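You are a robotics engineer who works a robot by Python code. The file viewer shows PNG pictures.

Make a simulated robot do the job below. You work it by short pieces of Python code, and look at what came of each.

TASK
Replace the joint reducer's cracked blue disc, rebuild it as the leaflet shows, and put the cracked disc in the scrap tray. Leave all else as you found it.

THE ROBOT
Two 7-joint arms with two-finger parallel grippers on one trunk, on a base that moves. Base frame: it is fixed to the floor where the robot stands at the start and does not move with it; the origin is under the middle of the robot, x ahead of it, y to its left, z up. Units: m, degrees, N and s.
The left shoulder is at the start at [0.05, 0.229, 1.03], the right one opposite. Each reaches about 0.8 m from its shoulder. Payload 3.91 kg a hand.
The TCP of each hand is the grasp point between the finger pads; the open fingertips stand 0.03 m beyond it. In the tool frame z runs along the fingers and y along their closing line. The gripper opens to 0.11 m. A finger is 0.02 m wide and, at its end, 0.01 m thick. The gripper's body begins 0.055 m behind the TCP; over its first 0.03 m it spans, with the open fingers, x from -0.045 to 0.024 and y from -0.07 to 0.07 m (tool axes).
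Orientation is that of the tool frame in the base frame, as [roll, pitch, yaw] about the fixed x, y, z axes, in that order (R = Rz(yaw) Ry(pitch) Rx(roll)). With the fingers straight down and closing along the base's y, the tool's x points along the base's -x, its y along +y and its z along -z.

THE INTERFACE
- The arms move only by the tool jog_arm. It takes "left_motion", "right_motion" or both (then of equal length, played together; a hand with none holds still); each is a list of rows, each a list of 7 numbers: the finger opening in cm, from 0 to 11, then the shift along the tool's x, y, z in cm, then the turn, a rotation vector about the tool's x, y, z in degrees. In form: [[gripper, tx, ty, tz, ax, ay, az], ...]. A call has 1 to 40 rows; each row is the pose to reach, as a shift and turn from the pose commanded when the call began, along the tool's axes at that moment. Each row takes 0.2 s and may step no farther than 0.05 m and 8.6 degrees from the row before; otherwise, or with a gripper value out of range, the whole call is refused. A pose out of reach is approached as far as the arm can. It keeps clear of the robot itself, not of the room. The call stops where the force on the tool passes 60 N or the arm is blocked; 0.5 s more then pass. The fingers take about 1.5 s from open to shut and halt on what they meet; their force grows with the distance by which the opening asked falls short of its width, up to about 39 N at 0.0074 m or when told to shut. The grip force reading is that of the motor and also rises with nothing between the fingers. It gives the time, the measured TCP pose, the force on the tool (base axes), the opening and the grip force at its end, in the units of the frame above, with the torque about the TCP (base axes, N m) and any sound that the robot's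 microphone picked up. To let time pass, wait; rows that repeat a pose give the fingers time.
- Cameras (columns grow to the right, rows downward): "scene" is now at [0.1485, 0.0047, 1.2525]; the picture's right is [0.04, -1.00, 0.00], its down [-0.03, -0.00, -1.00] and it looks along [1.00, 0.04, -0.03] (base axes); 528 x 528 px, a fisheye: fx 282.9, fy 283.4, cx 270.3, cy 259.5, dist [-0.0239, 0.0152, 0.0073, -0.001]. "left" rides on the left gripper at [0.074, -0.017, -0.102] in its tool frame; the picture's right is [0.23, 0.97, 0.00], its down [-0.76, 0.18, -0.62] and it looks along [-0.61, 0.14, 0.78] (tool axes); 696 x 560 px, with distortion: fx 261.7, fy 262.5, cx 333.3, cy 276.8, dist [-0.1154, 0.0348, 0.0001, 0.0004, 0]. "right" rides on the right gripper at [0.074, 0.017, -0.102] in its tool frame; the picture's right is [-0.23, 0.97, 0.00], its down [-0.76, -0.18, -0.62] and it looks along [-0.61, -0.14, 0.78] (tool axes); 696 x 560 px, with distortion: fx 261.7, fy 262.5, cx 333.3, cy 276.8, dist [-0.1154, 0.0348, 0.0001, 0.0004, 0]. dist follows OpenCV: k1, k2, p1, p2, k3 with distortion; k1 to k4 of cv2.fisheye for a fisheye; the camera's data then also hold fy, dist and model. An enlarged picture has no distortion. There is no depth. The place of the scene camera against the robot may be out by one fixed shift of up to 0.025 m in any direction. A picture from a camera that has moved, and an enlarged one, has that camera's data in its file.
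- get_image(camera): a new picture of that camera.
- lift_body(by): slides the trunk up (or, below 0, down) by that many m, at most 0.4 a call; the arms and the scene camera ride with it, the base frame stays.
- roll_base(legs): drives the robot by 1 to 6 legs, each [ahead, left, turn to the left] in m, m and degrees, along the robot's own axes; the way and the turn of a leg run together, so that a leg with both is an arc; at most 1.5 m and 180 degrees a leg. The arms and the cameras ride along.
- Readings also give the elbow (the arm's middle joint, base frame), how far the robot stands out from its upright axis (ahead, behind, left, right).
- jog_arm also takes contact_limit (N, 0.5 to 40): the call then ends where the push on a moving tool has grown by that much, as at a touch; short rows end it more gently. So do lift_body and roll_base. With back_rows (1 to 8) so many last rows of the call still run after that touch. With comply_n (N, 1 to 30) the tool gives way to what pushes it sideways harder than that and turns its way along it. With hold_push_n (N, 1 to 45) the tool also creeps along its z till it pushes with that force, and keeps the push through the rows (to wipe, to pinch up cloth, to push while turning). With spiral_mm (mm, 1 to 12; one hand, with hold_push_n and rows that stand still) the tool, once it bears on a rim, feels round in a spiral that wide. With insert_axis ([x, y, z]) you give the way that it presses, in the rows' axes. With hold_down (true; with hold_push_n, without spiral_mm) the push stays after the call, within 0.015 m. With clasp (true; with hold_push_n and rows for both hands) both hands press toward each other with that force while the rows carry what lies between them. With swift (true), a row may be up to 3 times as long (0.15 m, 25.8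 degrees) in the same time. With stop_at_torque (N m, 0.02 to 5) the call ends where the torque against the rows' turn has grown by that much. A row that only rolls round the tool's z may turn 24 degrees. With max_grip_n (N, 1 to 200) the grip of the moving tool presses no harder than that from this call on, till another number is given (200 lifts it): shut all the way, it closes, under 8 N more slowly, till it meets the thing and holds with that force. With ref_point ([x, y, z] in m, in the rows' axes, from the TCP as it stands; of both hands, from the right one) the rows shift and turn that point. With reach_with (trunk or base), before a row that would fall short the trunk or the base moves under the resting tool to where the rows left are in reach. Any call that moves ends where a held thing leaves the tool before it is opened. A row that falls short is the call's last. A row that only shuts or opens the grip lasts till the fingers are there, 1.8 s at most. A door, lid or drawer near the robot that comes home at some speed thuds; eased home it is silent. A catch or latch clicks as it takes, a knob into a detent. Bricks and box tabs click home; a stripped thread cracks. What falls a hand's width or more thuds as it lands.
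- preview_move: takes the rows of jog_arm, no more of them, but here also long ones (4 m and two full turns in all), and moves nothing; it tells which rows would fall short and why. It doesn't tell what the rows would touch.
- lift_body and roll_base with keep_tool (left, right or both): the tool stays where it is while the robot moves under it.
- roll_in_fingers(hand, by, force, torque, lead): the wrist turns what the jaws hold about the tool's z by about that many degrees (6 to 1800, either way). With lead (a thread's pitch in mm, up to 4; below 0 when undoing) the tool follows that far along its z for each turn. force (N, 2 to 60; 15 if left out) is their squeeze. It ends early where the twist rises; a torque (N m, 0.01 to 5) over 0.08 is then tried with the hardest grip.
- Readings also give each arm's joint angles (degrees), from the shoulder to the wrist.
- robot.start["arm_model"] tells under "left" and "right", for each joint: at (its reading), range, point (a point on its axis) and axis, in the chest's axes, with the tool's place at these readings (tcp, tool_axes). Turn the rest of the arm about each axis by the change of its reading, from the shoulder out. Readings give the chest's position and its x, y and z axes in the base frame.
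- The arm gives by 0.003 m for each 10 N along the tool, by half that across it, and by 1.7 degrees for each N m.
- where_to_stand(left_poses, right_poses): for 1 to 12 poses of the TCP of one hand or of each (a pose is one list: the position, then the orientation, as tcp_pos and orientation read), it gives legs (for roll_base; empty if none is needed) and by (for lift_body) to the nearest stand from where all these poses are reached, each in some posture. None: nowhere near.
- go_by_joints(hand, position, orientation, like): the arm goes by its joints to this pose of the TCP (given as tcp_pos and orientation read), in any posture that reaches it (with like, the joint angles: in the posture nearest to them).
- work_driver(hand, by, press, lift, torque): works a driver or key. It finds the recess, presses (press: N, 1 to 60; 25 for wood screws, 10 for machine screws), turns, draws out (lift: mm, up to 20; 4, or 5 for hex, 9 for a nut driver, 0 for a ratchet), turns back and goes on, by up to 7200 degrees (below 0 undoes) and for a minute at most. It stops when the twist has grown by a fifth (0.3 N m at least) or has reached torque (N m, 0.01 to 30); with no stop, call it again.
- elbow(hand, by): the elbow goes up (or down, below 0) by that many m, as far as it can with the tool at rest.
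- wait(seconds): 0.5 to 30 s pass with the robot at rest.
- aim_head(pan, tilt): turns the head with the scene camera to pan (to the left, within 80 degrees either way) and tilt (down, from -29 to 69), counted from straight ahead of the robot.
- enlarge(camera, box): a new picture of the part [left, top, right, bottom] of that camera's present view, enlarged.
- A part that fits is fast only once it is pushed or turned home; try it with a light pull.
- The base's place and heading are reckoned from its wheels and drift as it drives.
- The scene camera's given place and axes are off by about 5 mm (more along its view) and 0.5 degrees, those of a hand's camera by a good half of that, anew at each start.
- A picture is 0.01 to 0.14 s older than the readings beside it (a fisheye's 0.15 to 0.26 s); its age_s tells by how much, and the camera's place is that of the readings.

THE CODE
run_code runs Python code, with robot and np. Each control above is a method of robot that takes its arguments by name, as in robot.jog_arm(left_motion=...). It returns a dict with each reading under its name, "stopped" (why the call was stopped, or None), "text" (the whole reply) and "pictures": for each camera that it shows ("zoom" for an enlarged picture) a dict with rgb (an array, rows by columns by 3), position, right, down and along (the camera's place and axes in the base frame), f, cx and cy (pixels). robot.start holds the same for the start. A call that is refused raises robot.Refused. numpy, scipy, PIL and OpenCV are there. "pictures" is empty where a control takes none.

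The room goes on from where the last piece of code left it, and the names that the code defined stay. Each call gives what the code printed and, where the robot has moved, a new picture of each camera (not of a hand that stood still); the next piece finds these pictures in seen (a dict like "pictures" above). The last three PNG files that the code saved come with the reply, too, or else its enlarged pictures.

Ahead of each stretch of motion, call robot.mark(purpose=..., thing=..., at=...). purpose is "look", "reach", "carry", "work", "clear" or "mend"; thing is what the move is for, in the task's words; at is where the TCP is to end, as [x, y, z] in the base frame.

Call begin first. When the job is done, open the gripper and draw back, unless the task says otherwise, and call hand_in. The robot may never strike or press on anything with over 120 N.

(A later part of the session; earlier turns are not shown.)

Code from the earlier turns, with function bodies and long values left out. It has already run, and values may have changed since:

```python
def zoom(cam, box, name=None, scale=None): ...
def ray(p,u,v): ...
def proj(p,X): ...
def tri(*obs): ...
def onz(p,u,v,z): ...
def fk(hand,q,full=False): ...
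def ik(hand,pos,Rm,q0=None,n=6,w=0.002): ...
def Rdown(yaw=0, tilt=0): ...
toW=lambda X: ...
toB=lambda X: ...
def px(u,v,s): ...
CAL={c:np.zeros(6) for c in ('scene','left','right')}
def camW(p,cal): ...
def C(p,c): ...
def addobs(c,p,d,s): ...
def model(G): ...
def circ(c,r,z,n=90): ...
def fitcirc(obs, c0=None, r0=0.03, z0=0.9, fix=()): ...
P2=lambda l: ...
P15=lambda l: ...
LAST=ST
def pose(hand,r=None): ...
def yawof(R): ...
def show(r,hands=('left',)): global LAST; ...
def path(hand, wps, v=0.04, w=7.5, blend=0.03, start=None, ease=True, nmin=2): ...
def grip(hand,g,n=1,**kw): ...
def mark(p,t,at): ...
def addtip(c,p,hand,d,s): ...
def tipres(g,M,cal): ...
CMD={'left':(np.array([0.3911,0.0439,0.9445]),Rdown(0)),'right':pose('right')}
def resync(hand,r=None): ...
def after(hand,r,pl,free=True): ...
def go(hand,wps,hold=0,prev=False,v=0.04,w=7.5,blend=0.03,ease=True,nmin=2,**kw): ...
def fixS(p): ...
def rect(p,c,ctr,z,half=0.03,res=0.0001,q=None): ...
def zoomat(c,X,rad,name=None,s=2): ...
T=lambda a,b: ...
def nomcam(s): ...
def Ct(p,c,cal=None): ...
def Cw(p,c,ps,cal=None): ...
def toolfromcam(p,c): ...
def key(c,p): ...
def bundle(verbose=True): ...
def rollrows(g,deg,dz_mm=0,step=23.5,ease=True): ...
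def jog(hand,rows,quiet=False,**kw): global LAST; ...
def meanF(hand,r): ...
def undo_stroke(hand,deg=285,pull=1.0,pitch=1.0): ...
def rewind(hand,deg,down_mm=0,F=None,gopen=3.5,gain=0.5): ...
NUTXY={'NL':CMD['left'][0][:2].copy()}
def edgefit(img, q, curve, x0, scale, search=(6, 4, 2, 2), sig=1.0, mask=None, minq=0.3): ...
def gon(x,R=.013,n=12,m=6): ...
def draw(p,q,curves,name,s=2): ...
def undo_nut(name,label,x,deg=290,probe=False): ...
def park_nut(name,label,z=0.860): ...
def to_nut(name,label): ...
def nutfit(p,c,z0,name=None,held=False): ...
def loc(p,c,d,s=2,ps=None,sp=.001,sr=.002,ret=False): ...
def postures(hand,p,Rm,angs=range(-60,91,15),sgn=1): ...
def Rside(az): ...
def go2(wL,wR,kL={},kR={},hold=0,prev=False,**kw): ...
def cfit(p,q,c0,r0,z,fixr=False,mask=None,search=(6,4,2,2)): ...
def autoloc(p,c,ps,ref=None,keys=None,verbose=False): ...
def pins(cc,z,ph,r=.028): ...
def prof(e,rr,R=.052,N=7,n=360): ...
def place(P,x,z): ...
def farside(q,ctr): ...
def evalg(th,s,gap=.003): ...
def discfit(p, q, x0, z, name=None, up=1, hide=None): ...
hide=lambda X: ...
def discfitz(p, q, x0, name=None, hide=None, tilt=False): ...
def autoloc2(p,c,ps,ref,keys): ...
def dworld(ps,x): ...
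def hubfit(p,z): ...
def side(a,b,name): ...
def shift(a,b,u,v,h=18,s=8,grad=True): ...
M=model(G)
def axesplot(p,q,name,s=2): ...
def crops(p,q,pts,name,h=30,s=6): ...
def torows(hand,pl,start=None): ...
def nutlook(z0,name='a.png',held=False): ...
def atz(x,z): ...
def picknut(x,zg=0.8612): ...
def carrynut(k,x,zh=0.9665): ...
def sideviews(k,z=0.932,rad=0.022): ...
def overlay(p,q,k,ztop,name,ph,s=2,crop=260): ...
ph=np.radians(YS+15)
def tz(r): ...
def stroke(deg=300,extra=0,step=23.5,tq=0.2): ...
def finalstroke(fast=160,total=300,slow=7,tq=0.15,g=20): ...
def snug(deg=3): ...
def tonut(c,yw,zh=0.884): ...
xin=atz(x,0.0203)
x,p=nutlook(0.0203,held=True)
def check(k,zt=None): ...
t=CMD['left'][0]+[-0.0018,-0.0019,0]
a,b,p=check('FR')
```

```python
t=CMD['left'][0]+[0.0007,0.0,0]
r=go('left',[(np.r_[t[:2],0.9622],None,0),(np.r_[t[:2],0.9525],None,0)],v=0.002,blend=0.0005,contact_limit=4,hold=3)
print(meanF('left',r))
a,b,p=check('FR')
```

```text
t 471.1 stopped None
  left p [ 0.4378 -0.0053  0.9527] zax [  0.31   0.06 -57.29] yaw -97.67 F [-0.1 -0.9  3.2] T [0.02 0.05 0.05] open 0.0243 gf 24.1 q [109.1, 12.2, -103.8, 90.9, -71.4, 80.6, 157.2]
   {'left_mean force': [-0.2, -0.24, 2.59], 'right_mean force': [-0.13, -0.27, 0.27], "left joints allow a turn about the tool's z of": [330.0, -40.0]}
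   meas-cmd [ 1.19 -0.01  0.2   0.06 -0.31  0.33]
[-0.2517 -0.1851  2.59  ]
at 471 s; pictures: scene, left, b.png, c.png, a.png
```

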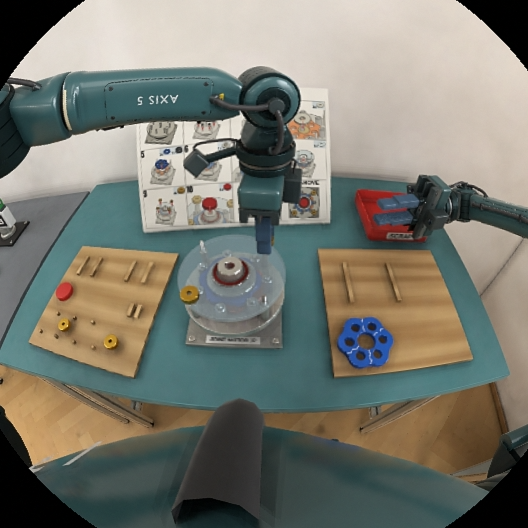

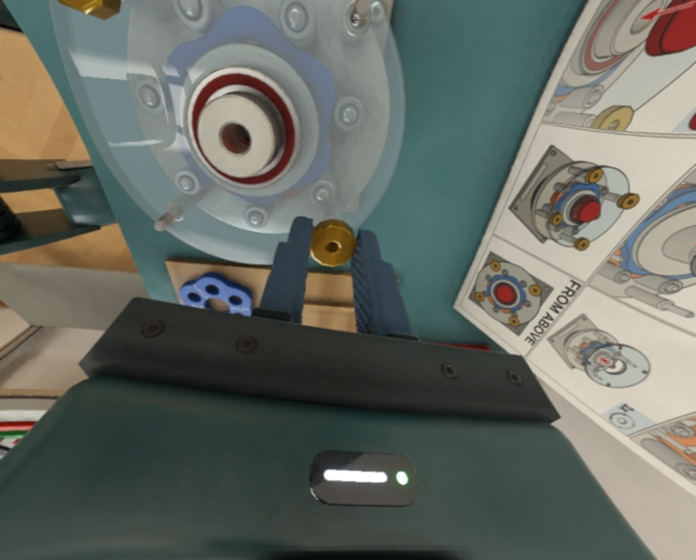

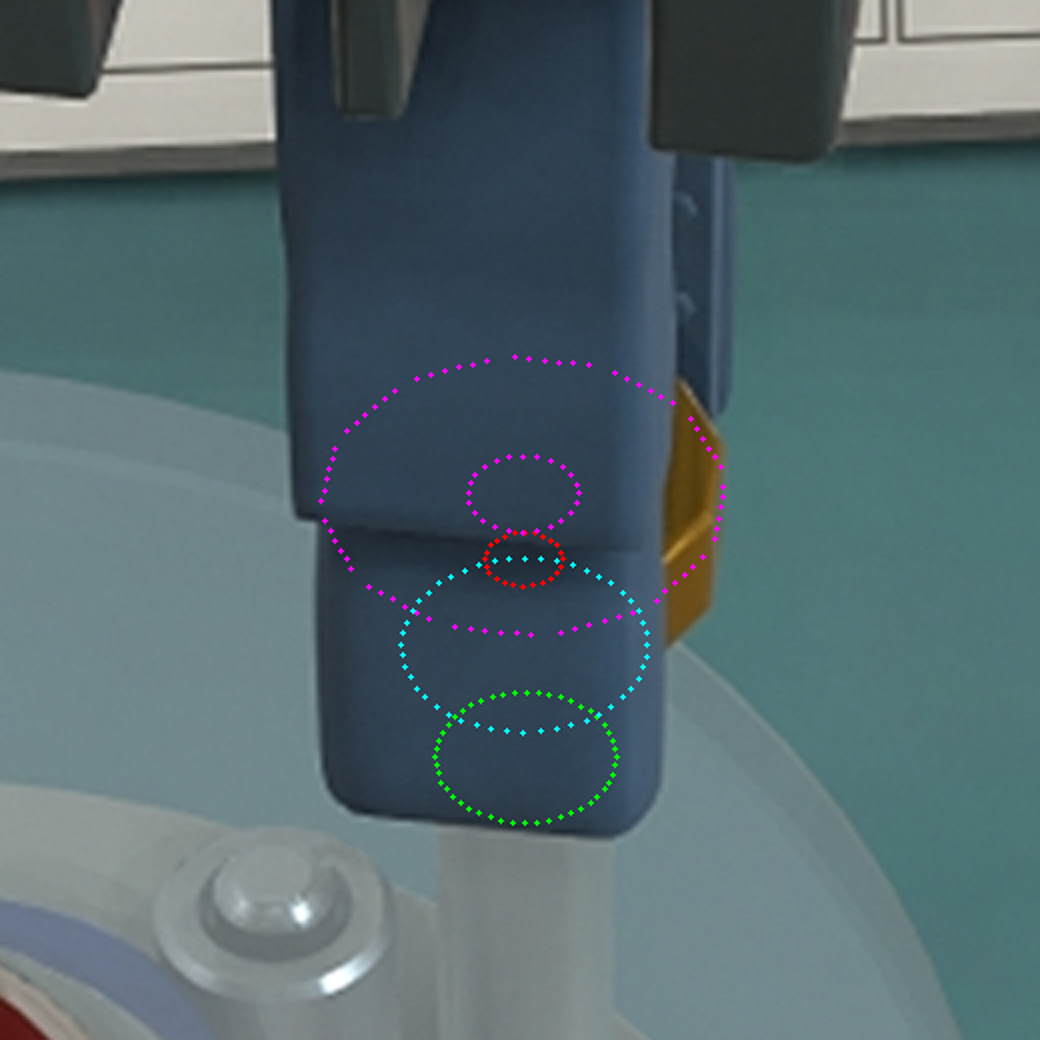

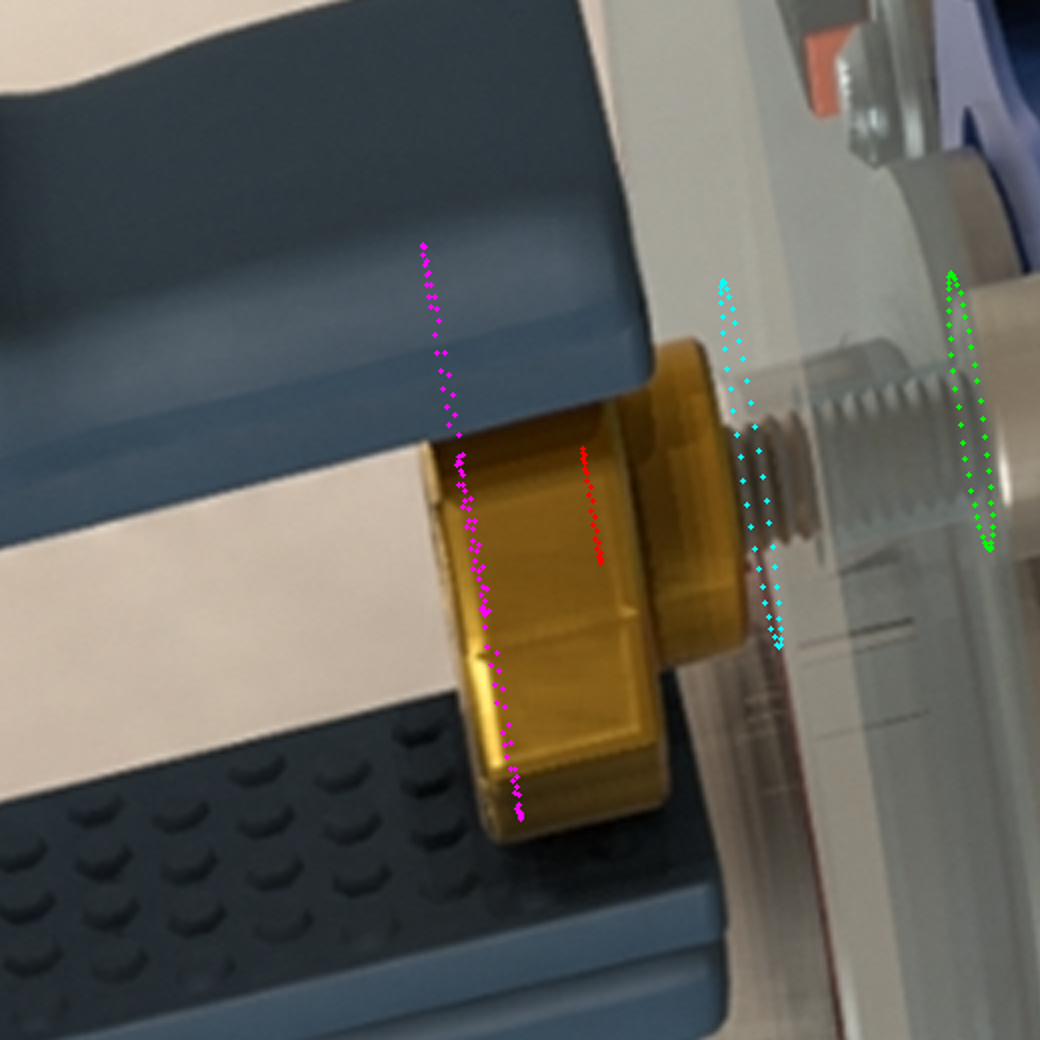

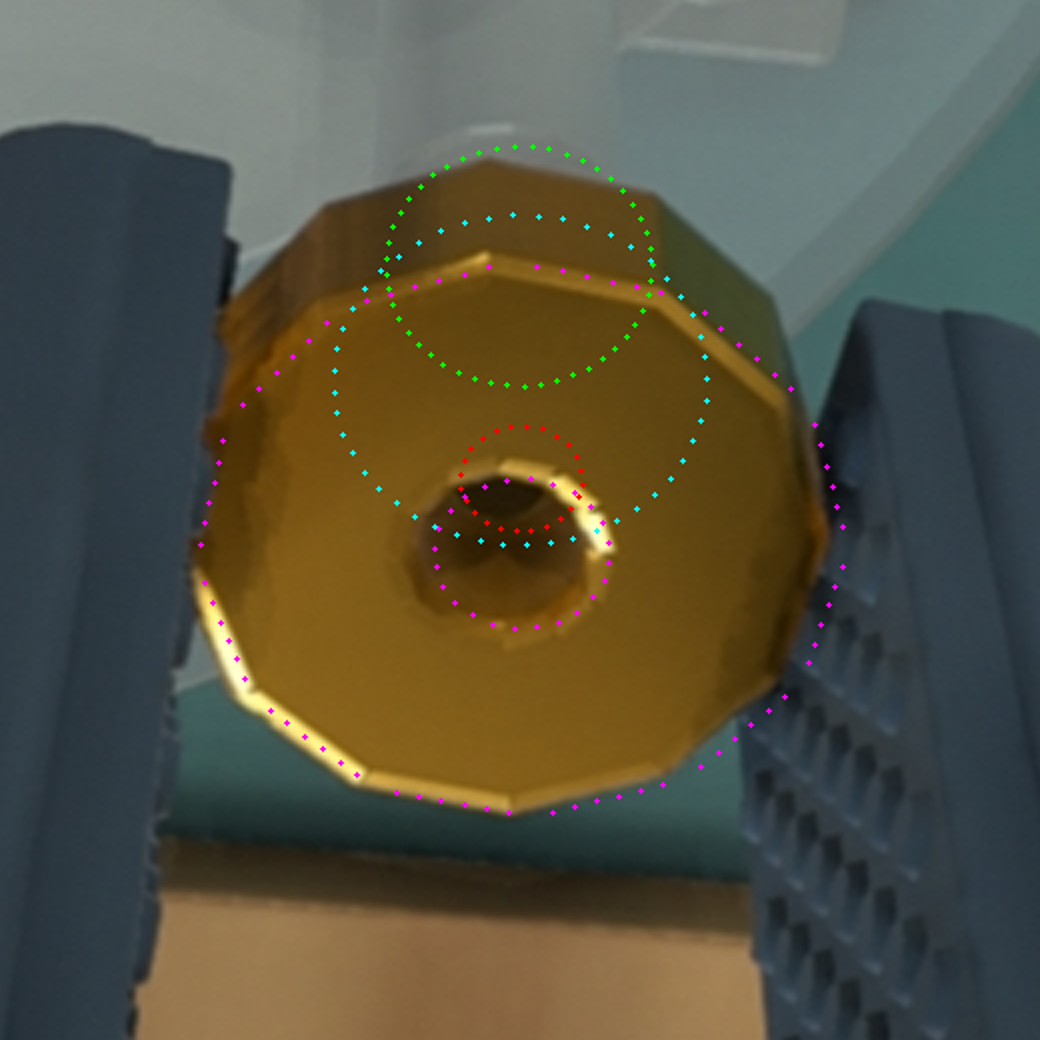

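```python
def stroke1(off,deg=300):
    p0,R0=CMD['left'];e=np.array([off,0,0]);ax=p0+R0@e
    rows=rollrows(0,deg,deg/360);rows+=[rows[-1]]*2
    r=jog('left',rows,quiet=True,stop_at_torque=0.2,ref_point=[float(off),0,0])
    if r['stopped'] is None:
        p1,R1=CMD['left'];CMD['left']=(np.r_[(ax-R1@e)[:2],p1[2]],R1)
    F=meanF('left',r);print('t',r['t'],CMD['left'][0].round(4),'yaw',round(yawof(CMD['left'][1]),1),'F',F.round(2),'Tz',tz(r),r['stopped'])
    return r,F,ax[:2]
def rewind2(ax,down_mm=0,deg=-300,g=3.5):
    p0,R0=CMD['left'];d=R0.T@np.r_[ax-p0[:2],-down_mm/1000]*100
    rows=[[g,*d.tolist(),0,0,0]]+[[g,*d.tolist(),0,0,w[6]] for w in rollrows(g,deg)];rows+=[[0,*rows[-1][1:]]]
    return jog('left',rows,quiet=True)
mark('work','thumb nut',np.r_[CMD['left'][0][:2],0.949])
b0=b
r,F,ax=stroke1(0.0006)
a,b=sideviews('FR');side(b0,b,'c.png')
```

```text
t 474.4 [ 0.4372 -0.0051  0.9517] yaw -38.0 F [ 0.31 -2.29  2.69] Tz 0.04 None
at 474 s; pictures: scene, left, c.png
```

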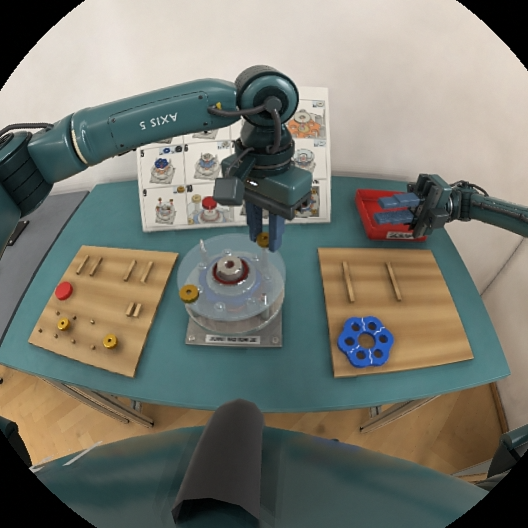

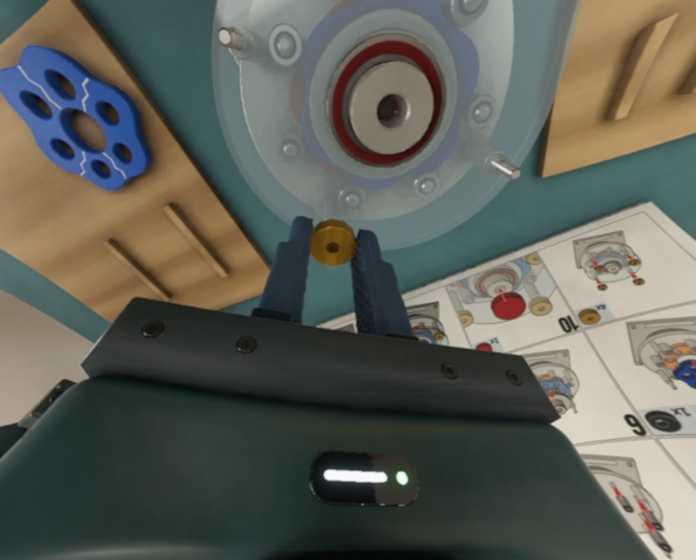

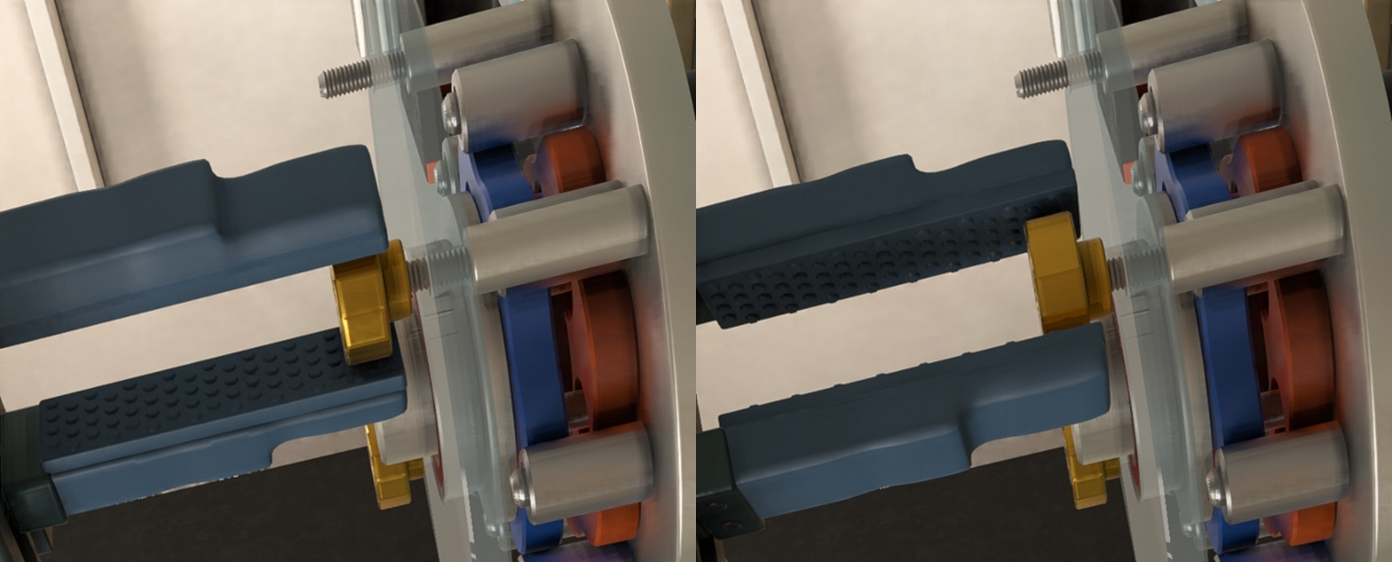

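```python
def rundown(ax,F):
    ax=ax+np.clip(F[:2]*0.00015*0.5,-.0005,.0005)
    for i in range(3):
        r=rewind2(ax,down_mm=-1.3 if i==0 else 0)
        r,F=stroke(extra=0.2 if i==0 else 0)
        if r['stopped']: return r
        ax=CMD['left'][0][:2]+np.clip(F[:2]*0.00015*0.5,-.0005,.0005)
    r=rewind2(ax,down_mm=-0.3)
    r=finalstroke(fast=200,total=255,slow=8,tq=0.28,g=32)
    for i in range(8):
        T=tz(r)
        if T>=0.24 or r['stopped']: break
        r=snug(12 if T<0.08 else (9 if T<0.16 else 5))
    return r
r=rundown(ax,F)
a,b=sideviews('FR');side(b0,b,'c.png');x,p=nutlook(0.0207,held=True)
```

```text
t 482.0 z 0.9519 yaw -38.0 F [-0.17  0.21  0.41] Tz -0.01 open 0.0243 None []
t 489.7 z 0.9511 yaw -38.0 F [-0.17  0.11 -0.16] Tz -0.01 open 0.0243 None []
t 497.6 z 0.9503 yaw -38.0 F [ 0.04 -0.01  0.49] Tz 0.0 open 0.0243 None []
t 506.1 turned 255.0 F [ 0.12  0.14 -0.23] T [-0.03, 0.03, 0.07] open 0.0243 24.0 None []
snug 12 yaw -4.2 cmd -5.0 T [0.0, 0.0, 0.22] F [ 0.1 -0.8  0. ] open 0.0245 None []
snug 5 yaw -9.1 cmd -10.0 T [-0.02, 0.01, 0.25] F [-0.3 -0.2 -0.1] open 0.0247 None []
nut in tool mm [ 0.04  0.16 20.51] phase 6.9 0.22 44
at 508 s; pictures: scene, left, c.png, a.png
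```

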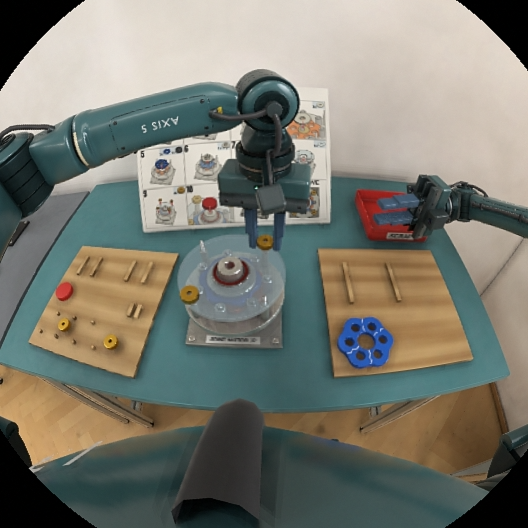

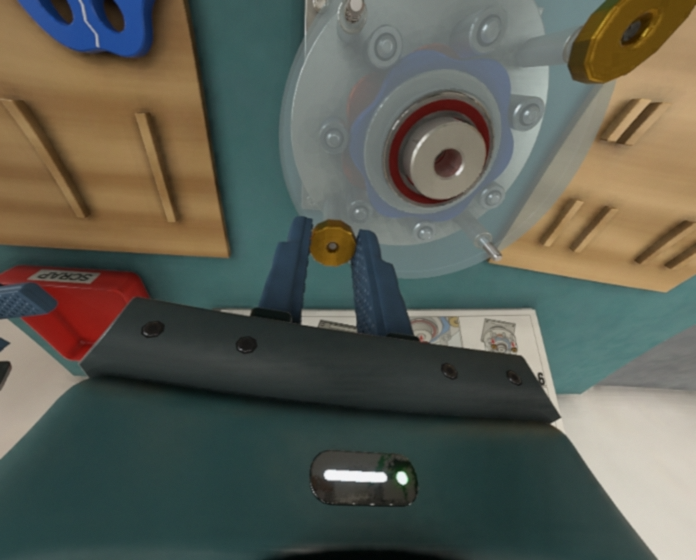

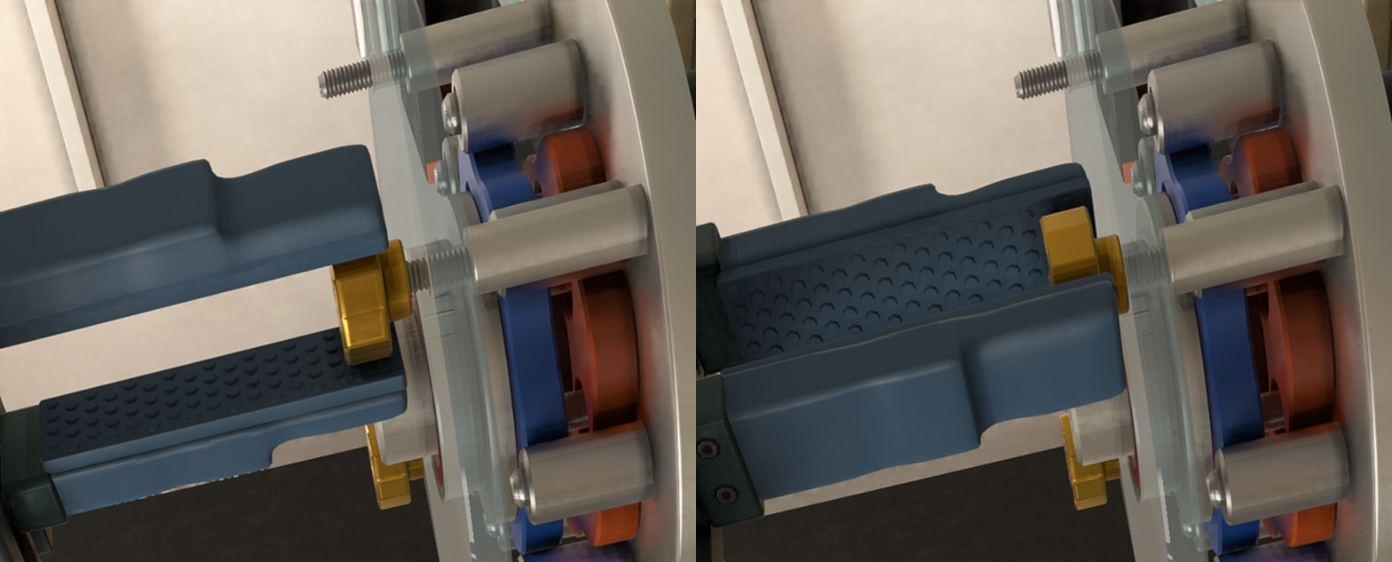

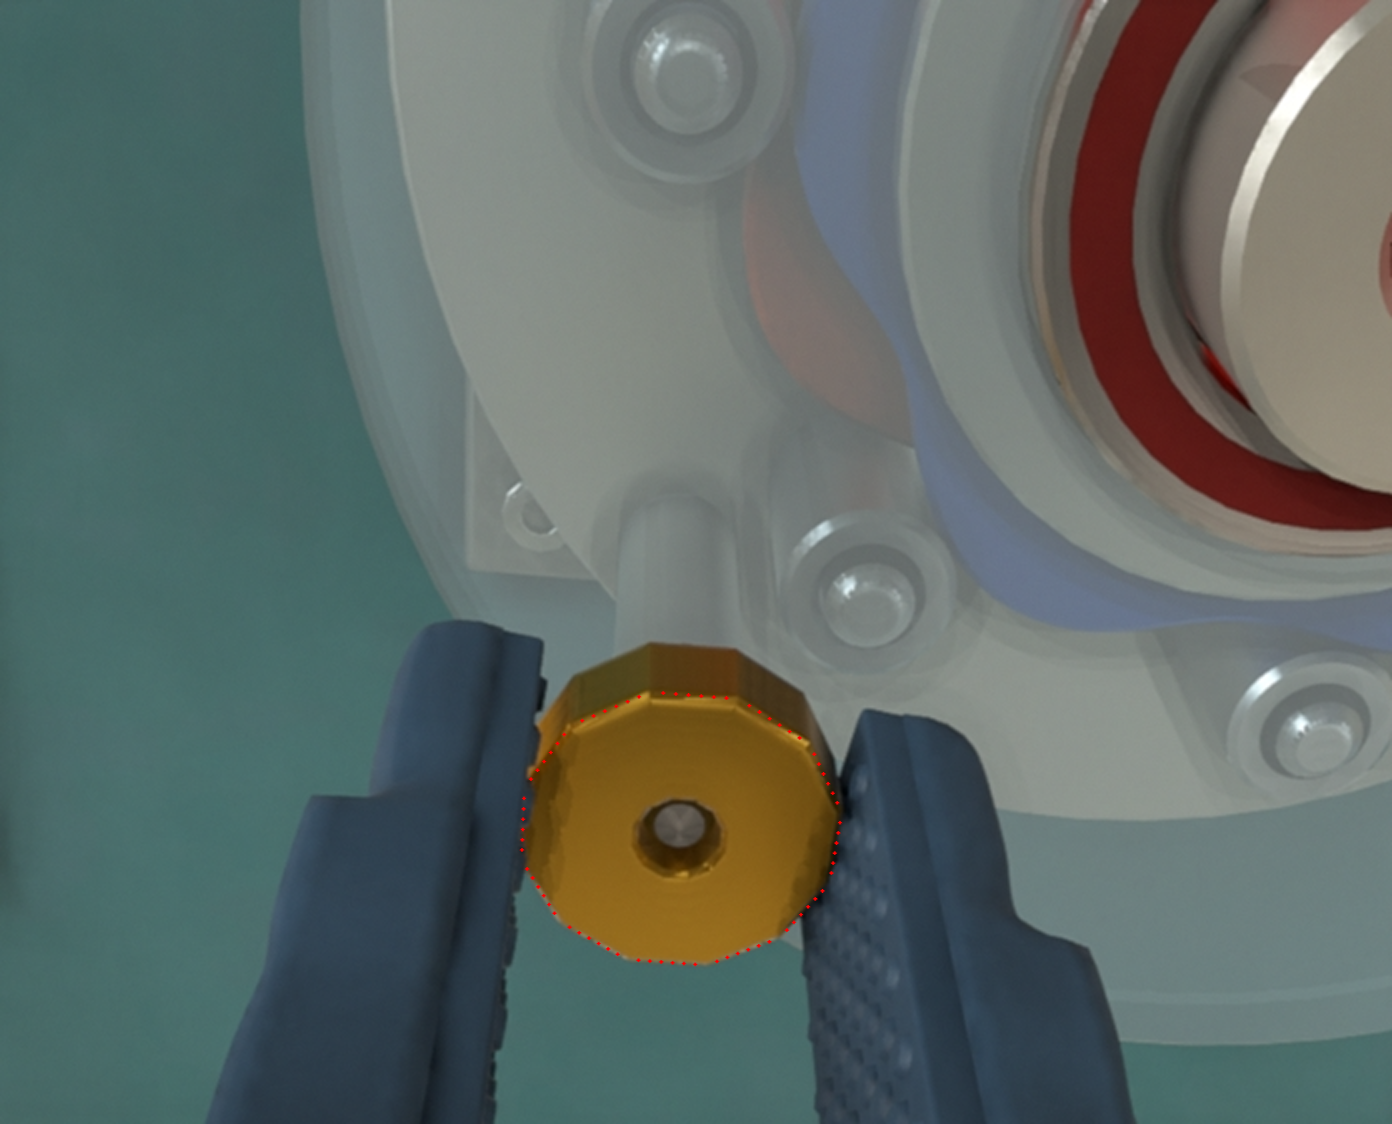

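```python
AX={'NL':np.array([0.3409,0.0940]),'FR':CMD['left'][0][:2].copy()};print(AX)
r=tonut(np.array([0.3018,0.2478]),181)
x,p=nutlook(0.0435)
```

```text
{'NL': array([0.3409, 0.094 ]), 'FR': array([ 0.4367, -0.0048])}
t 514.2 stopped None
  left p [0.3019 0.2466 0.8837] zax [  0.2   -0.09 -57.3 ] yaw -178.47 F [ 0.2 -0.1 -0.9] T [ 0.    0.01 -0.02] open 0.0359 gf 0.0 q [100.4, 70.7, -104.3, 138.9, -91.2, 84.4, 69.2]
   {"left joints allow a turn about the tool's z of": [240.0, -100.0]}
   meas-cmd [ 0.12 -1.19 -0.3  -0.1  -0.2   0.53]
nut in tool mm [-4.03  0.03 49.71] phase 15.4 0.33 62
at 514 s; pictures: scene, left, a.png
```

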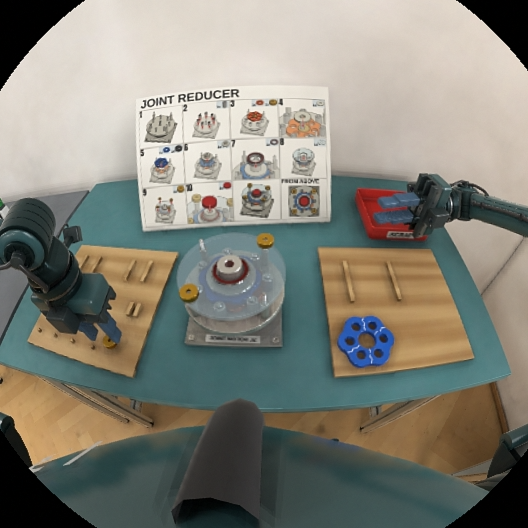

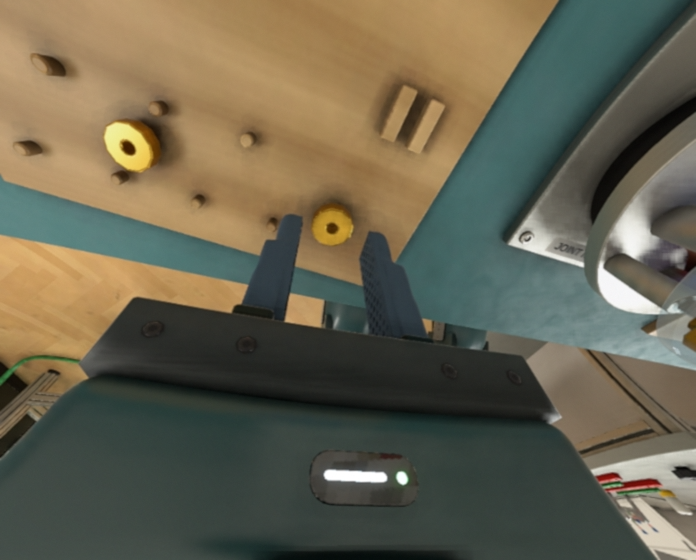

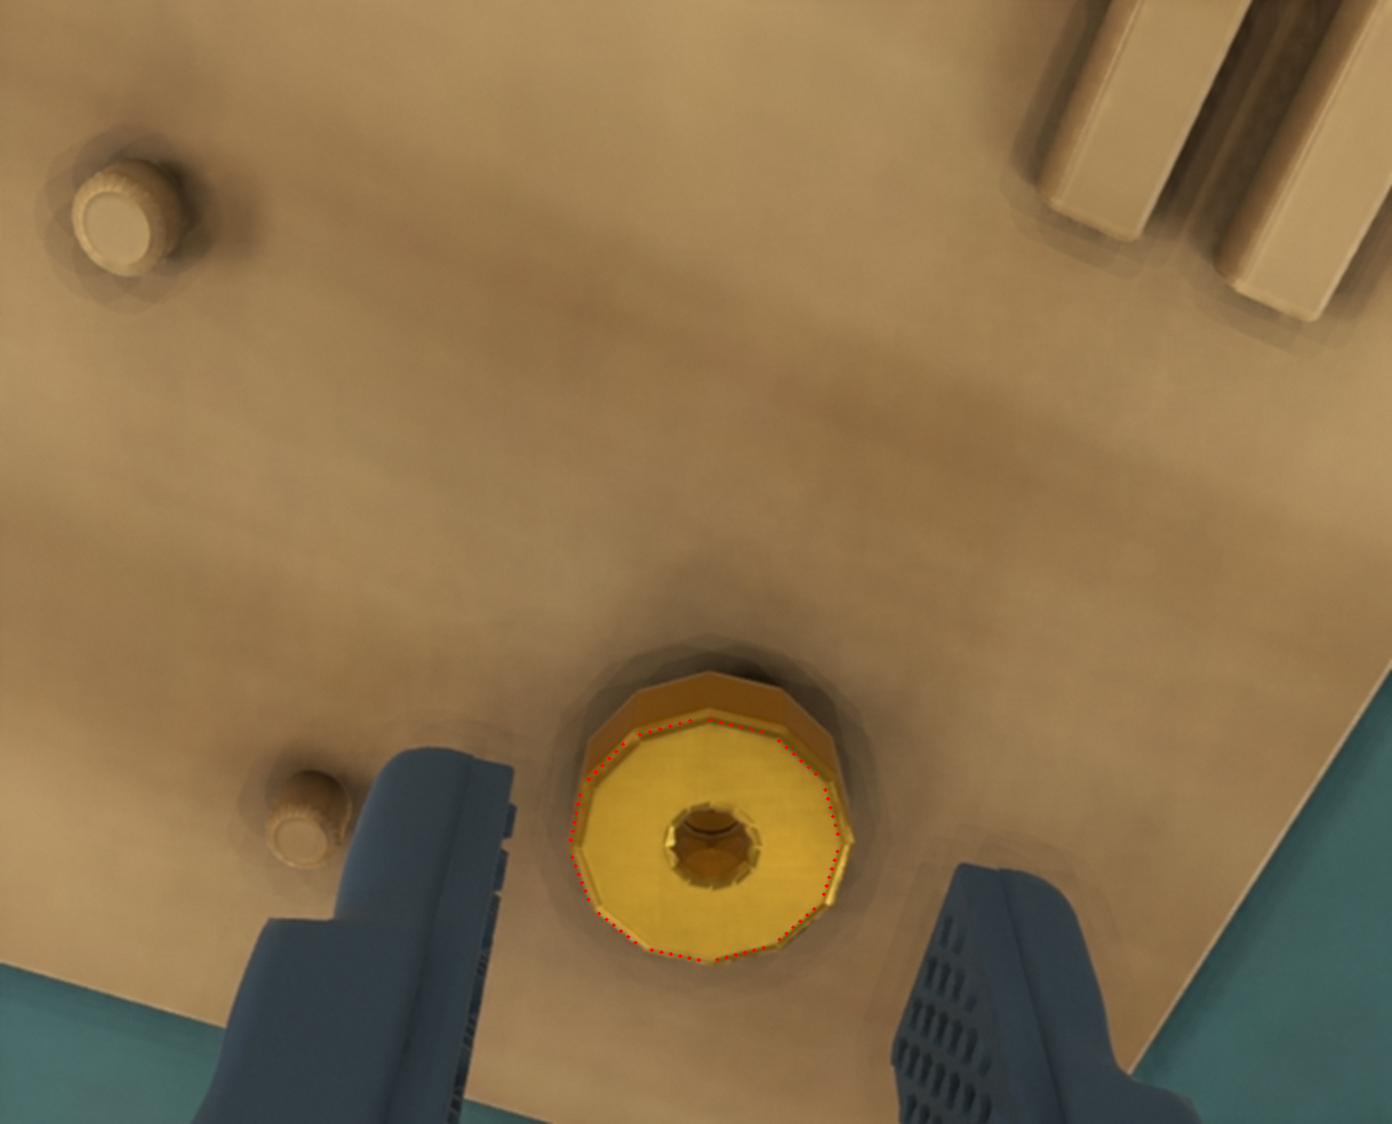

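```python
t=onz(Ct(p,'left'),356,421,0.0428);print((t*1000).round(2))
x=np.r_[t,np.radians(15.4)]
x,p=picknut(x,zg=0.8618)
xin=atz(x,0.0198);print('in hand',(xin*1000).round(2))
assert LAST['left_opening']>0.022 and abs(xin[0])<0.002
NUTXY['NR']=M['NR'][:2]+[-0.0003,0.0003]
r=carrynut('NR',xin*np.array([1,0,0]),zh=0.9655)
a,b,p=check('NR')
```

```text
[ 0.04 -0.08 42.8 ]
t 515.5 stopped None
  left p [0.3014 0.247  0.862 ] zax [  0.2   0.  -57.3] yaw -178.67 F [-0.1  0.4  0.5] T [ 0.   -0.02  0.  ] open 0.0359 gf 0.1 q [97.0, 70.5, -106.1, 138.4, -95.7, 81.9, 69.3]
   {"left joints allow a turn about the tool's z of": [240.0, -100.0]}
   meas-cmd [-0.27 -0.88  0.2   0.   -0.2   0.33]
t 516.6 stopped None
  left p [0.3014 0.247  0.862 ] zax [  0.2   0.  -57.3] yaw -178.67 F [-0.4 -0.2 -0.7] T [-0.06 -0.01  0.02] open 0.0247 gf 26.0 q [97.0, 70.5, -106.1, 138.4, -95.7, 81.9, 69.3]
   {'left_mean force': [-0.09, -0.18, -0.1], 'right_mean force': [-0.01, 0.25, -0.16], "left joints allow a turn about the tool's z of": [240.0, -100.0]}
   meas-cmd [-0.27 -0.88  0.2   0.   -0.2   0.33]
nut in tool mm [-1.68 -0.21 23.63] phase 15.2 0.18 43
in hand [ 0.63 -0.72 19.8 ]
t 519.8 stopped None
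  left p [ 0.3404 -0.0045  0.9654] zax [  0.13   0.19 -57.3 ] yaw -97.47 F [-0.3 -0.2 -1. ] T [-0.01  0.01  0.01] open 0.0247 gf 25.7 q [118.5, 13.8, -105.2, 110.9, -66.2, 74.0, 172.5]
   {"left joints allow a turn about the tool's z of": [350.0, -40.0]}
   meas-cmd [ 0.85 -0.11 -0.1   0.18 -0.13  0.53]
at 520 s; pictures: scene, left, b.png, c.png, a.png
```

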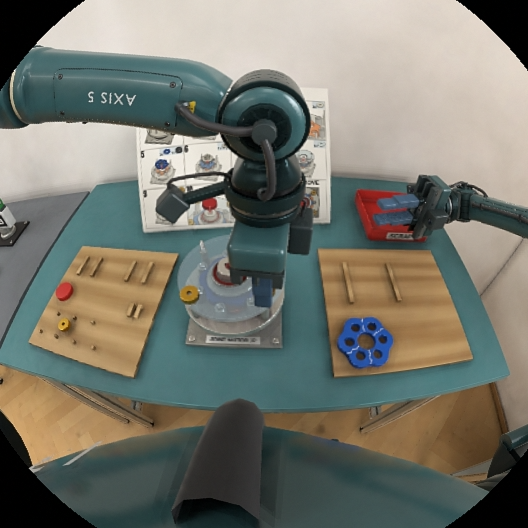

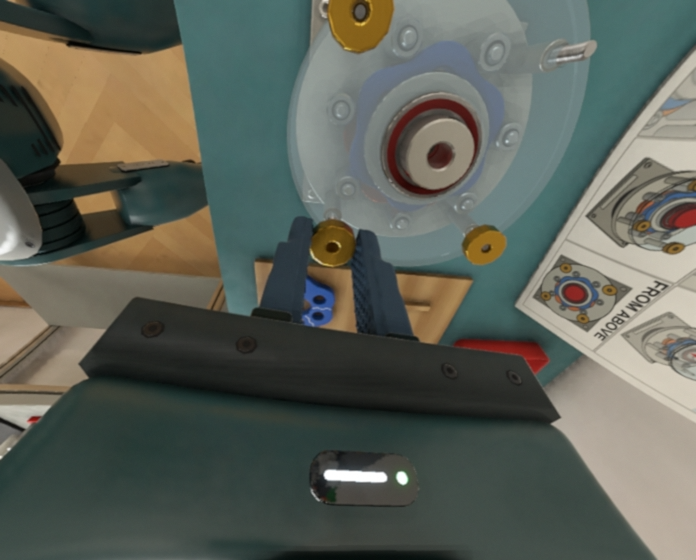

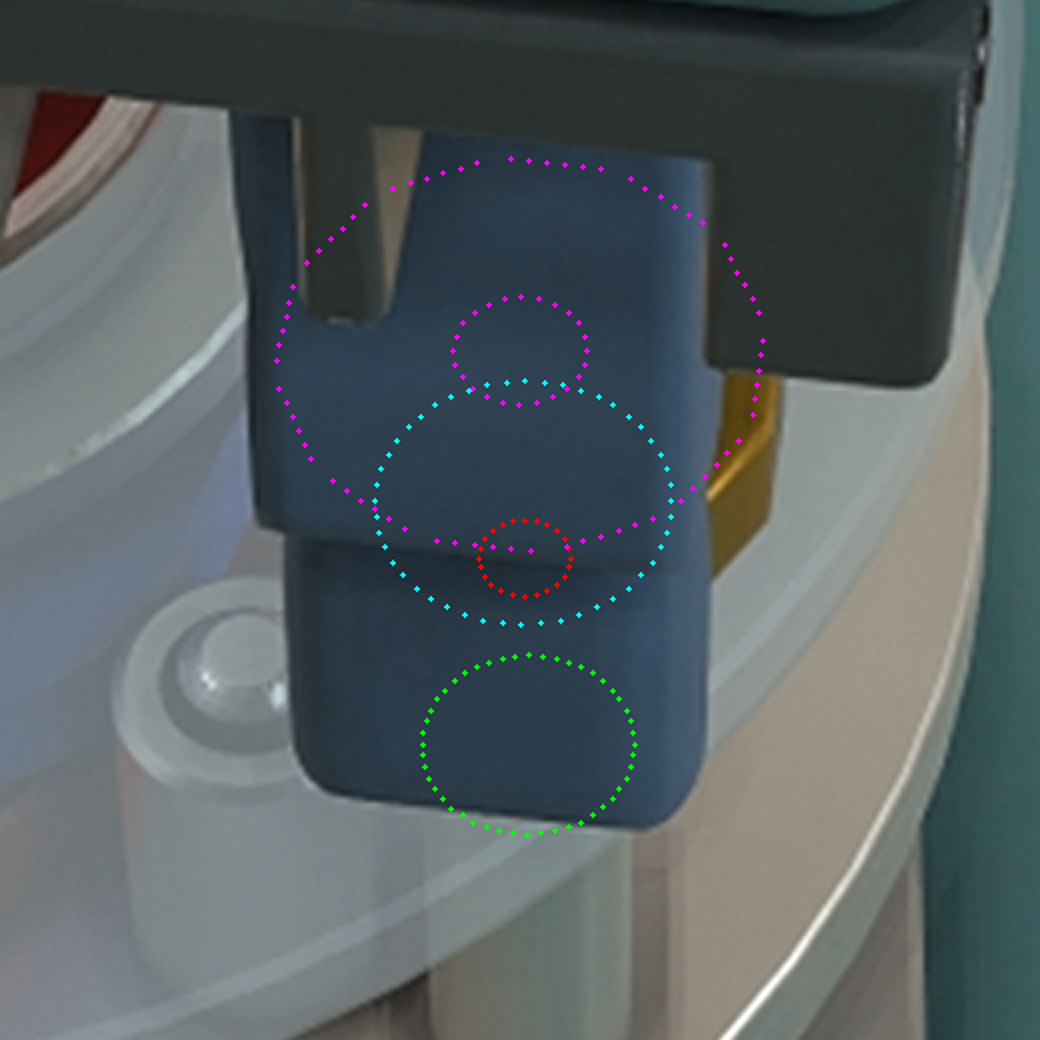

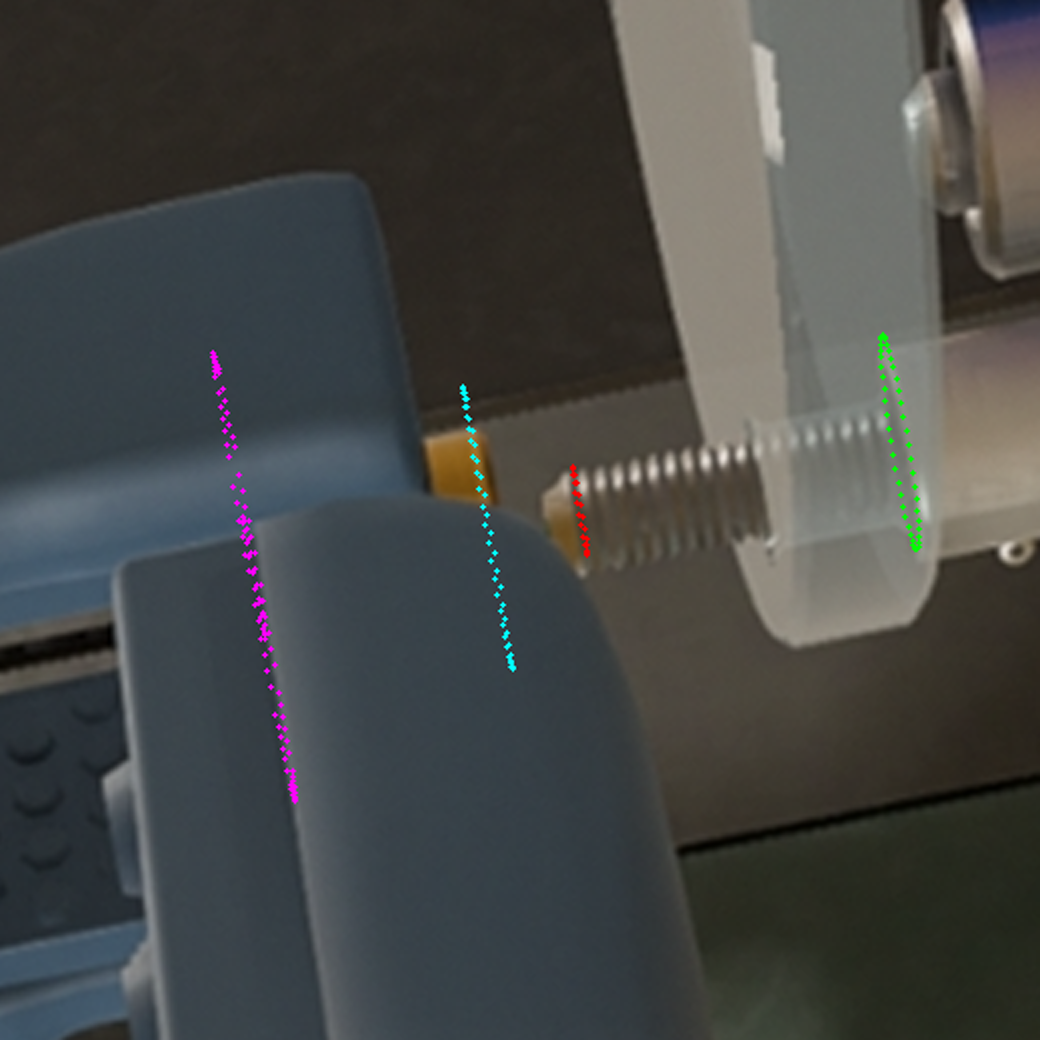

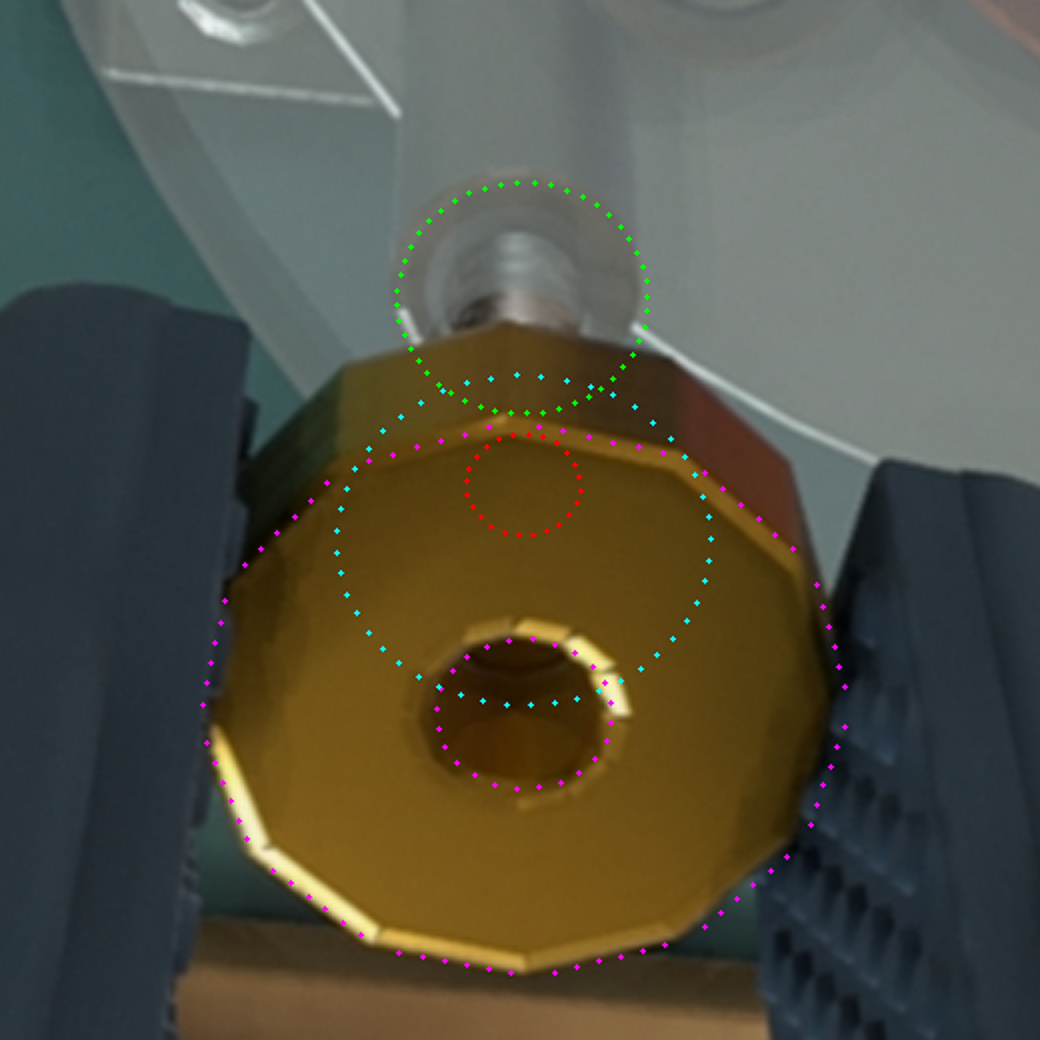

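```python
t=CMD['left'][0]+[0.0,0.0007,0]
r=go('left',[(np.r_[t[:2],0.9638],None,0),(np.r_[t[:2],0.9536],None,0)],v=0.002,blend=0.0005,contact_limit=4.5,hold=3)
F=meanF('left',r);print(F)
a,b,p=check('NR',CMD['left'][0][2]-0.021)
```

```text
t 522.3 stopped stopped in row 10 (left hand): the force on the tool changed by as much as was asked; the commanded pose now lies on the row's line, as far along as the tool got
  left p [ 0.3411 -0.0046  0.9529] zax [  0.13   0.19 -57.3 ] yaw -97.57 F [-0.3  0.1 -0.9] T [0.01 0.11 0.04] open 0.0247 gf 26.1 q [118.2, 13.4, -106.9, 111.4, -67.0, 72.2, 172.7]
   {"left joints allow a turn about the tool's z of": [350.0, -40.0], 'stopped in row 10 (left hand)': "the force on the tool changed by as much as was asked; the commanded pose now lies on the row's line, as far along as the tool got"}
   resynced [ 0.3411 -0.0046  0.9529]
[-0.2913  0.0719 -0.9   ]
at 522 s; pictures: scene, left, b.png, c.png, a.png
```

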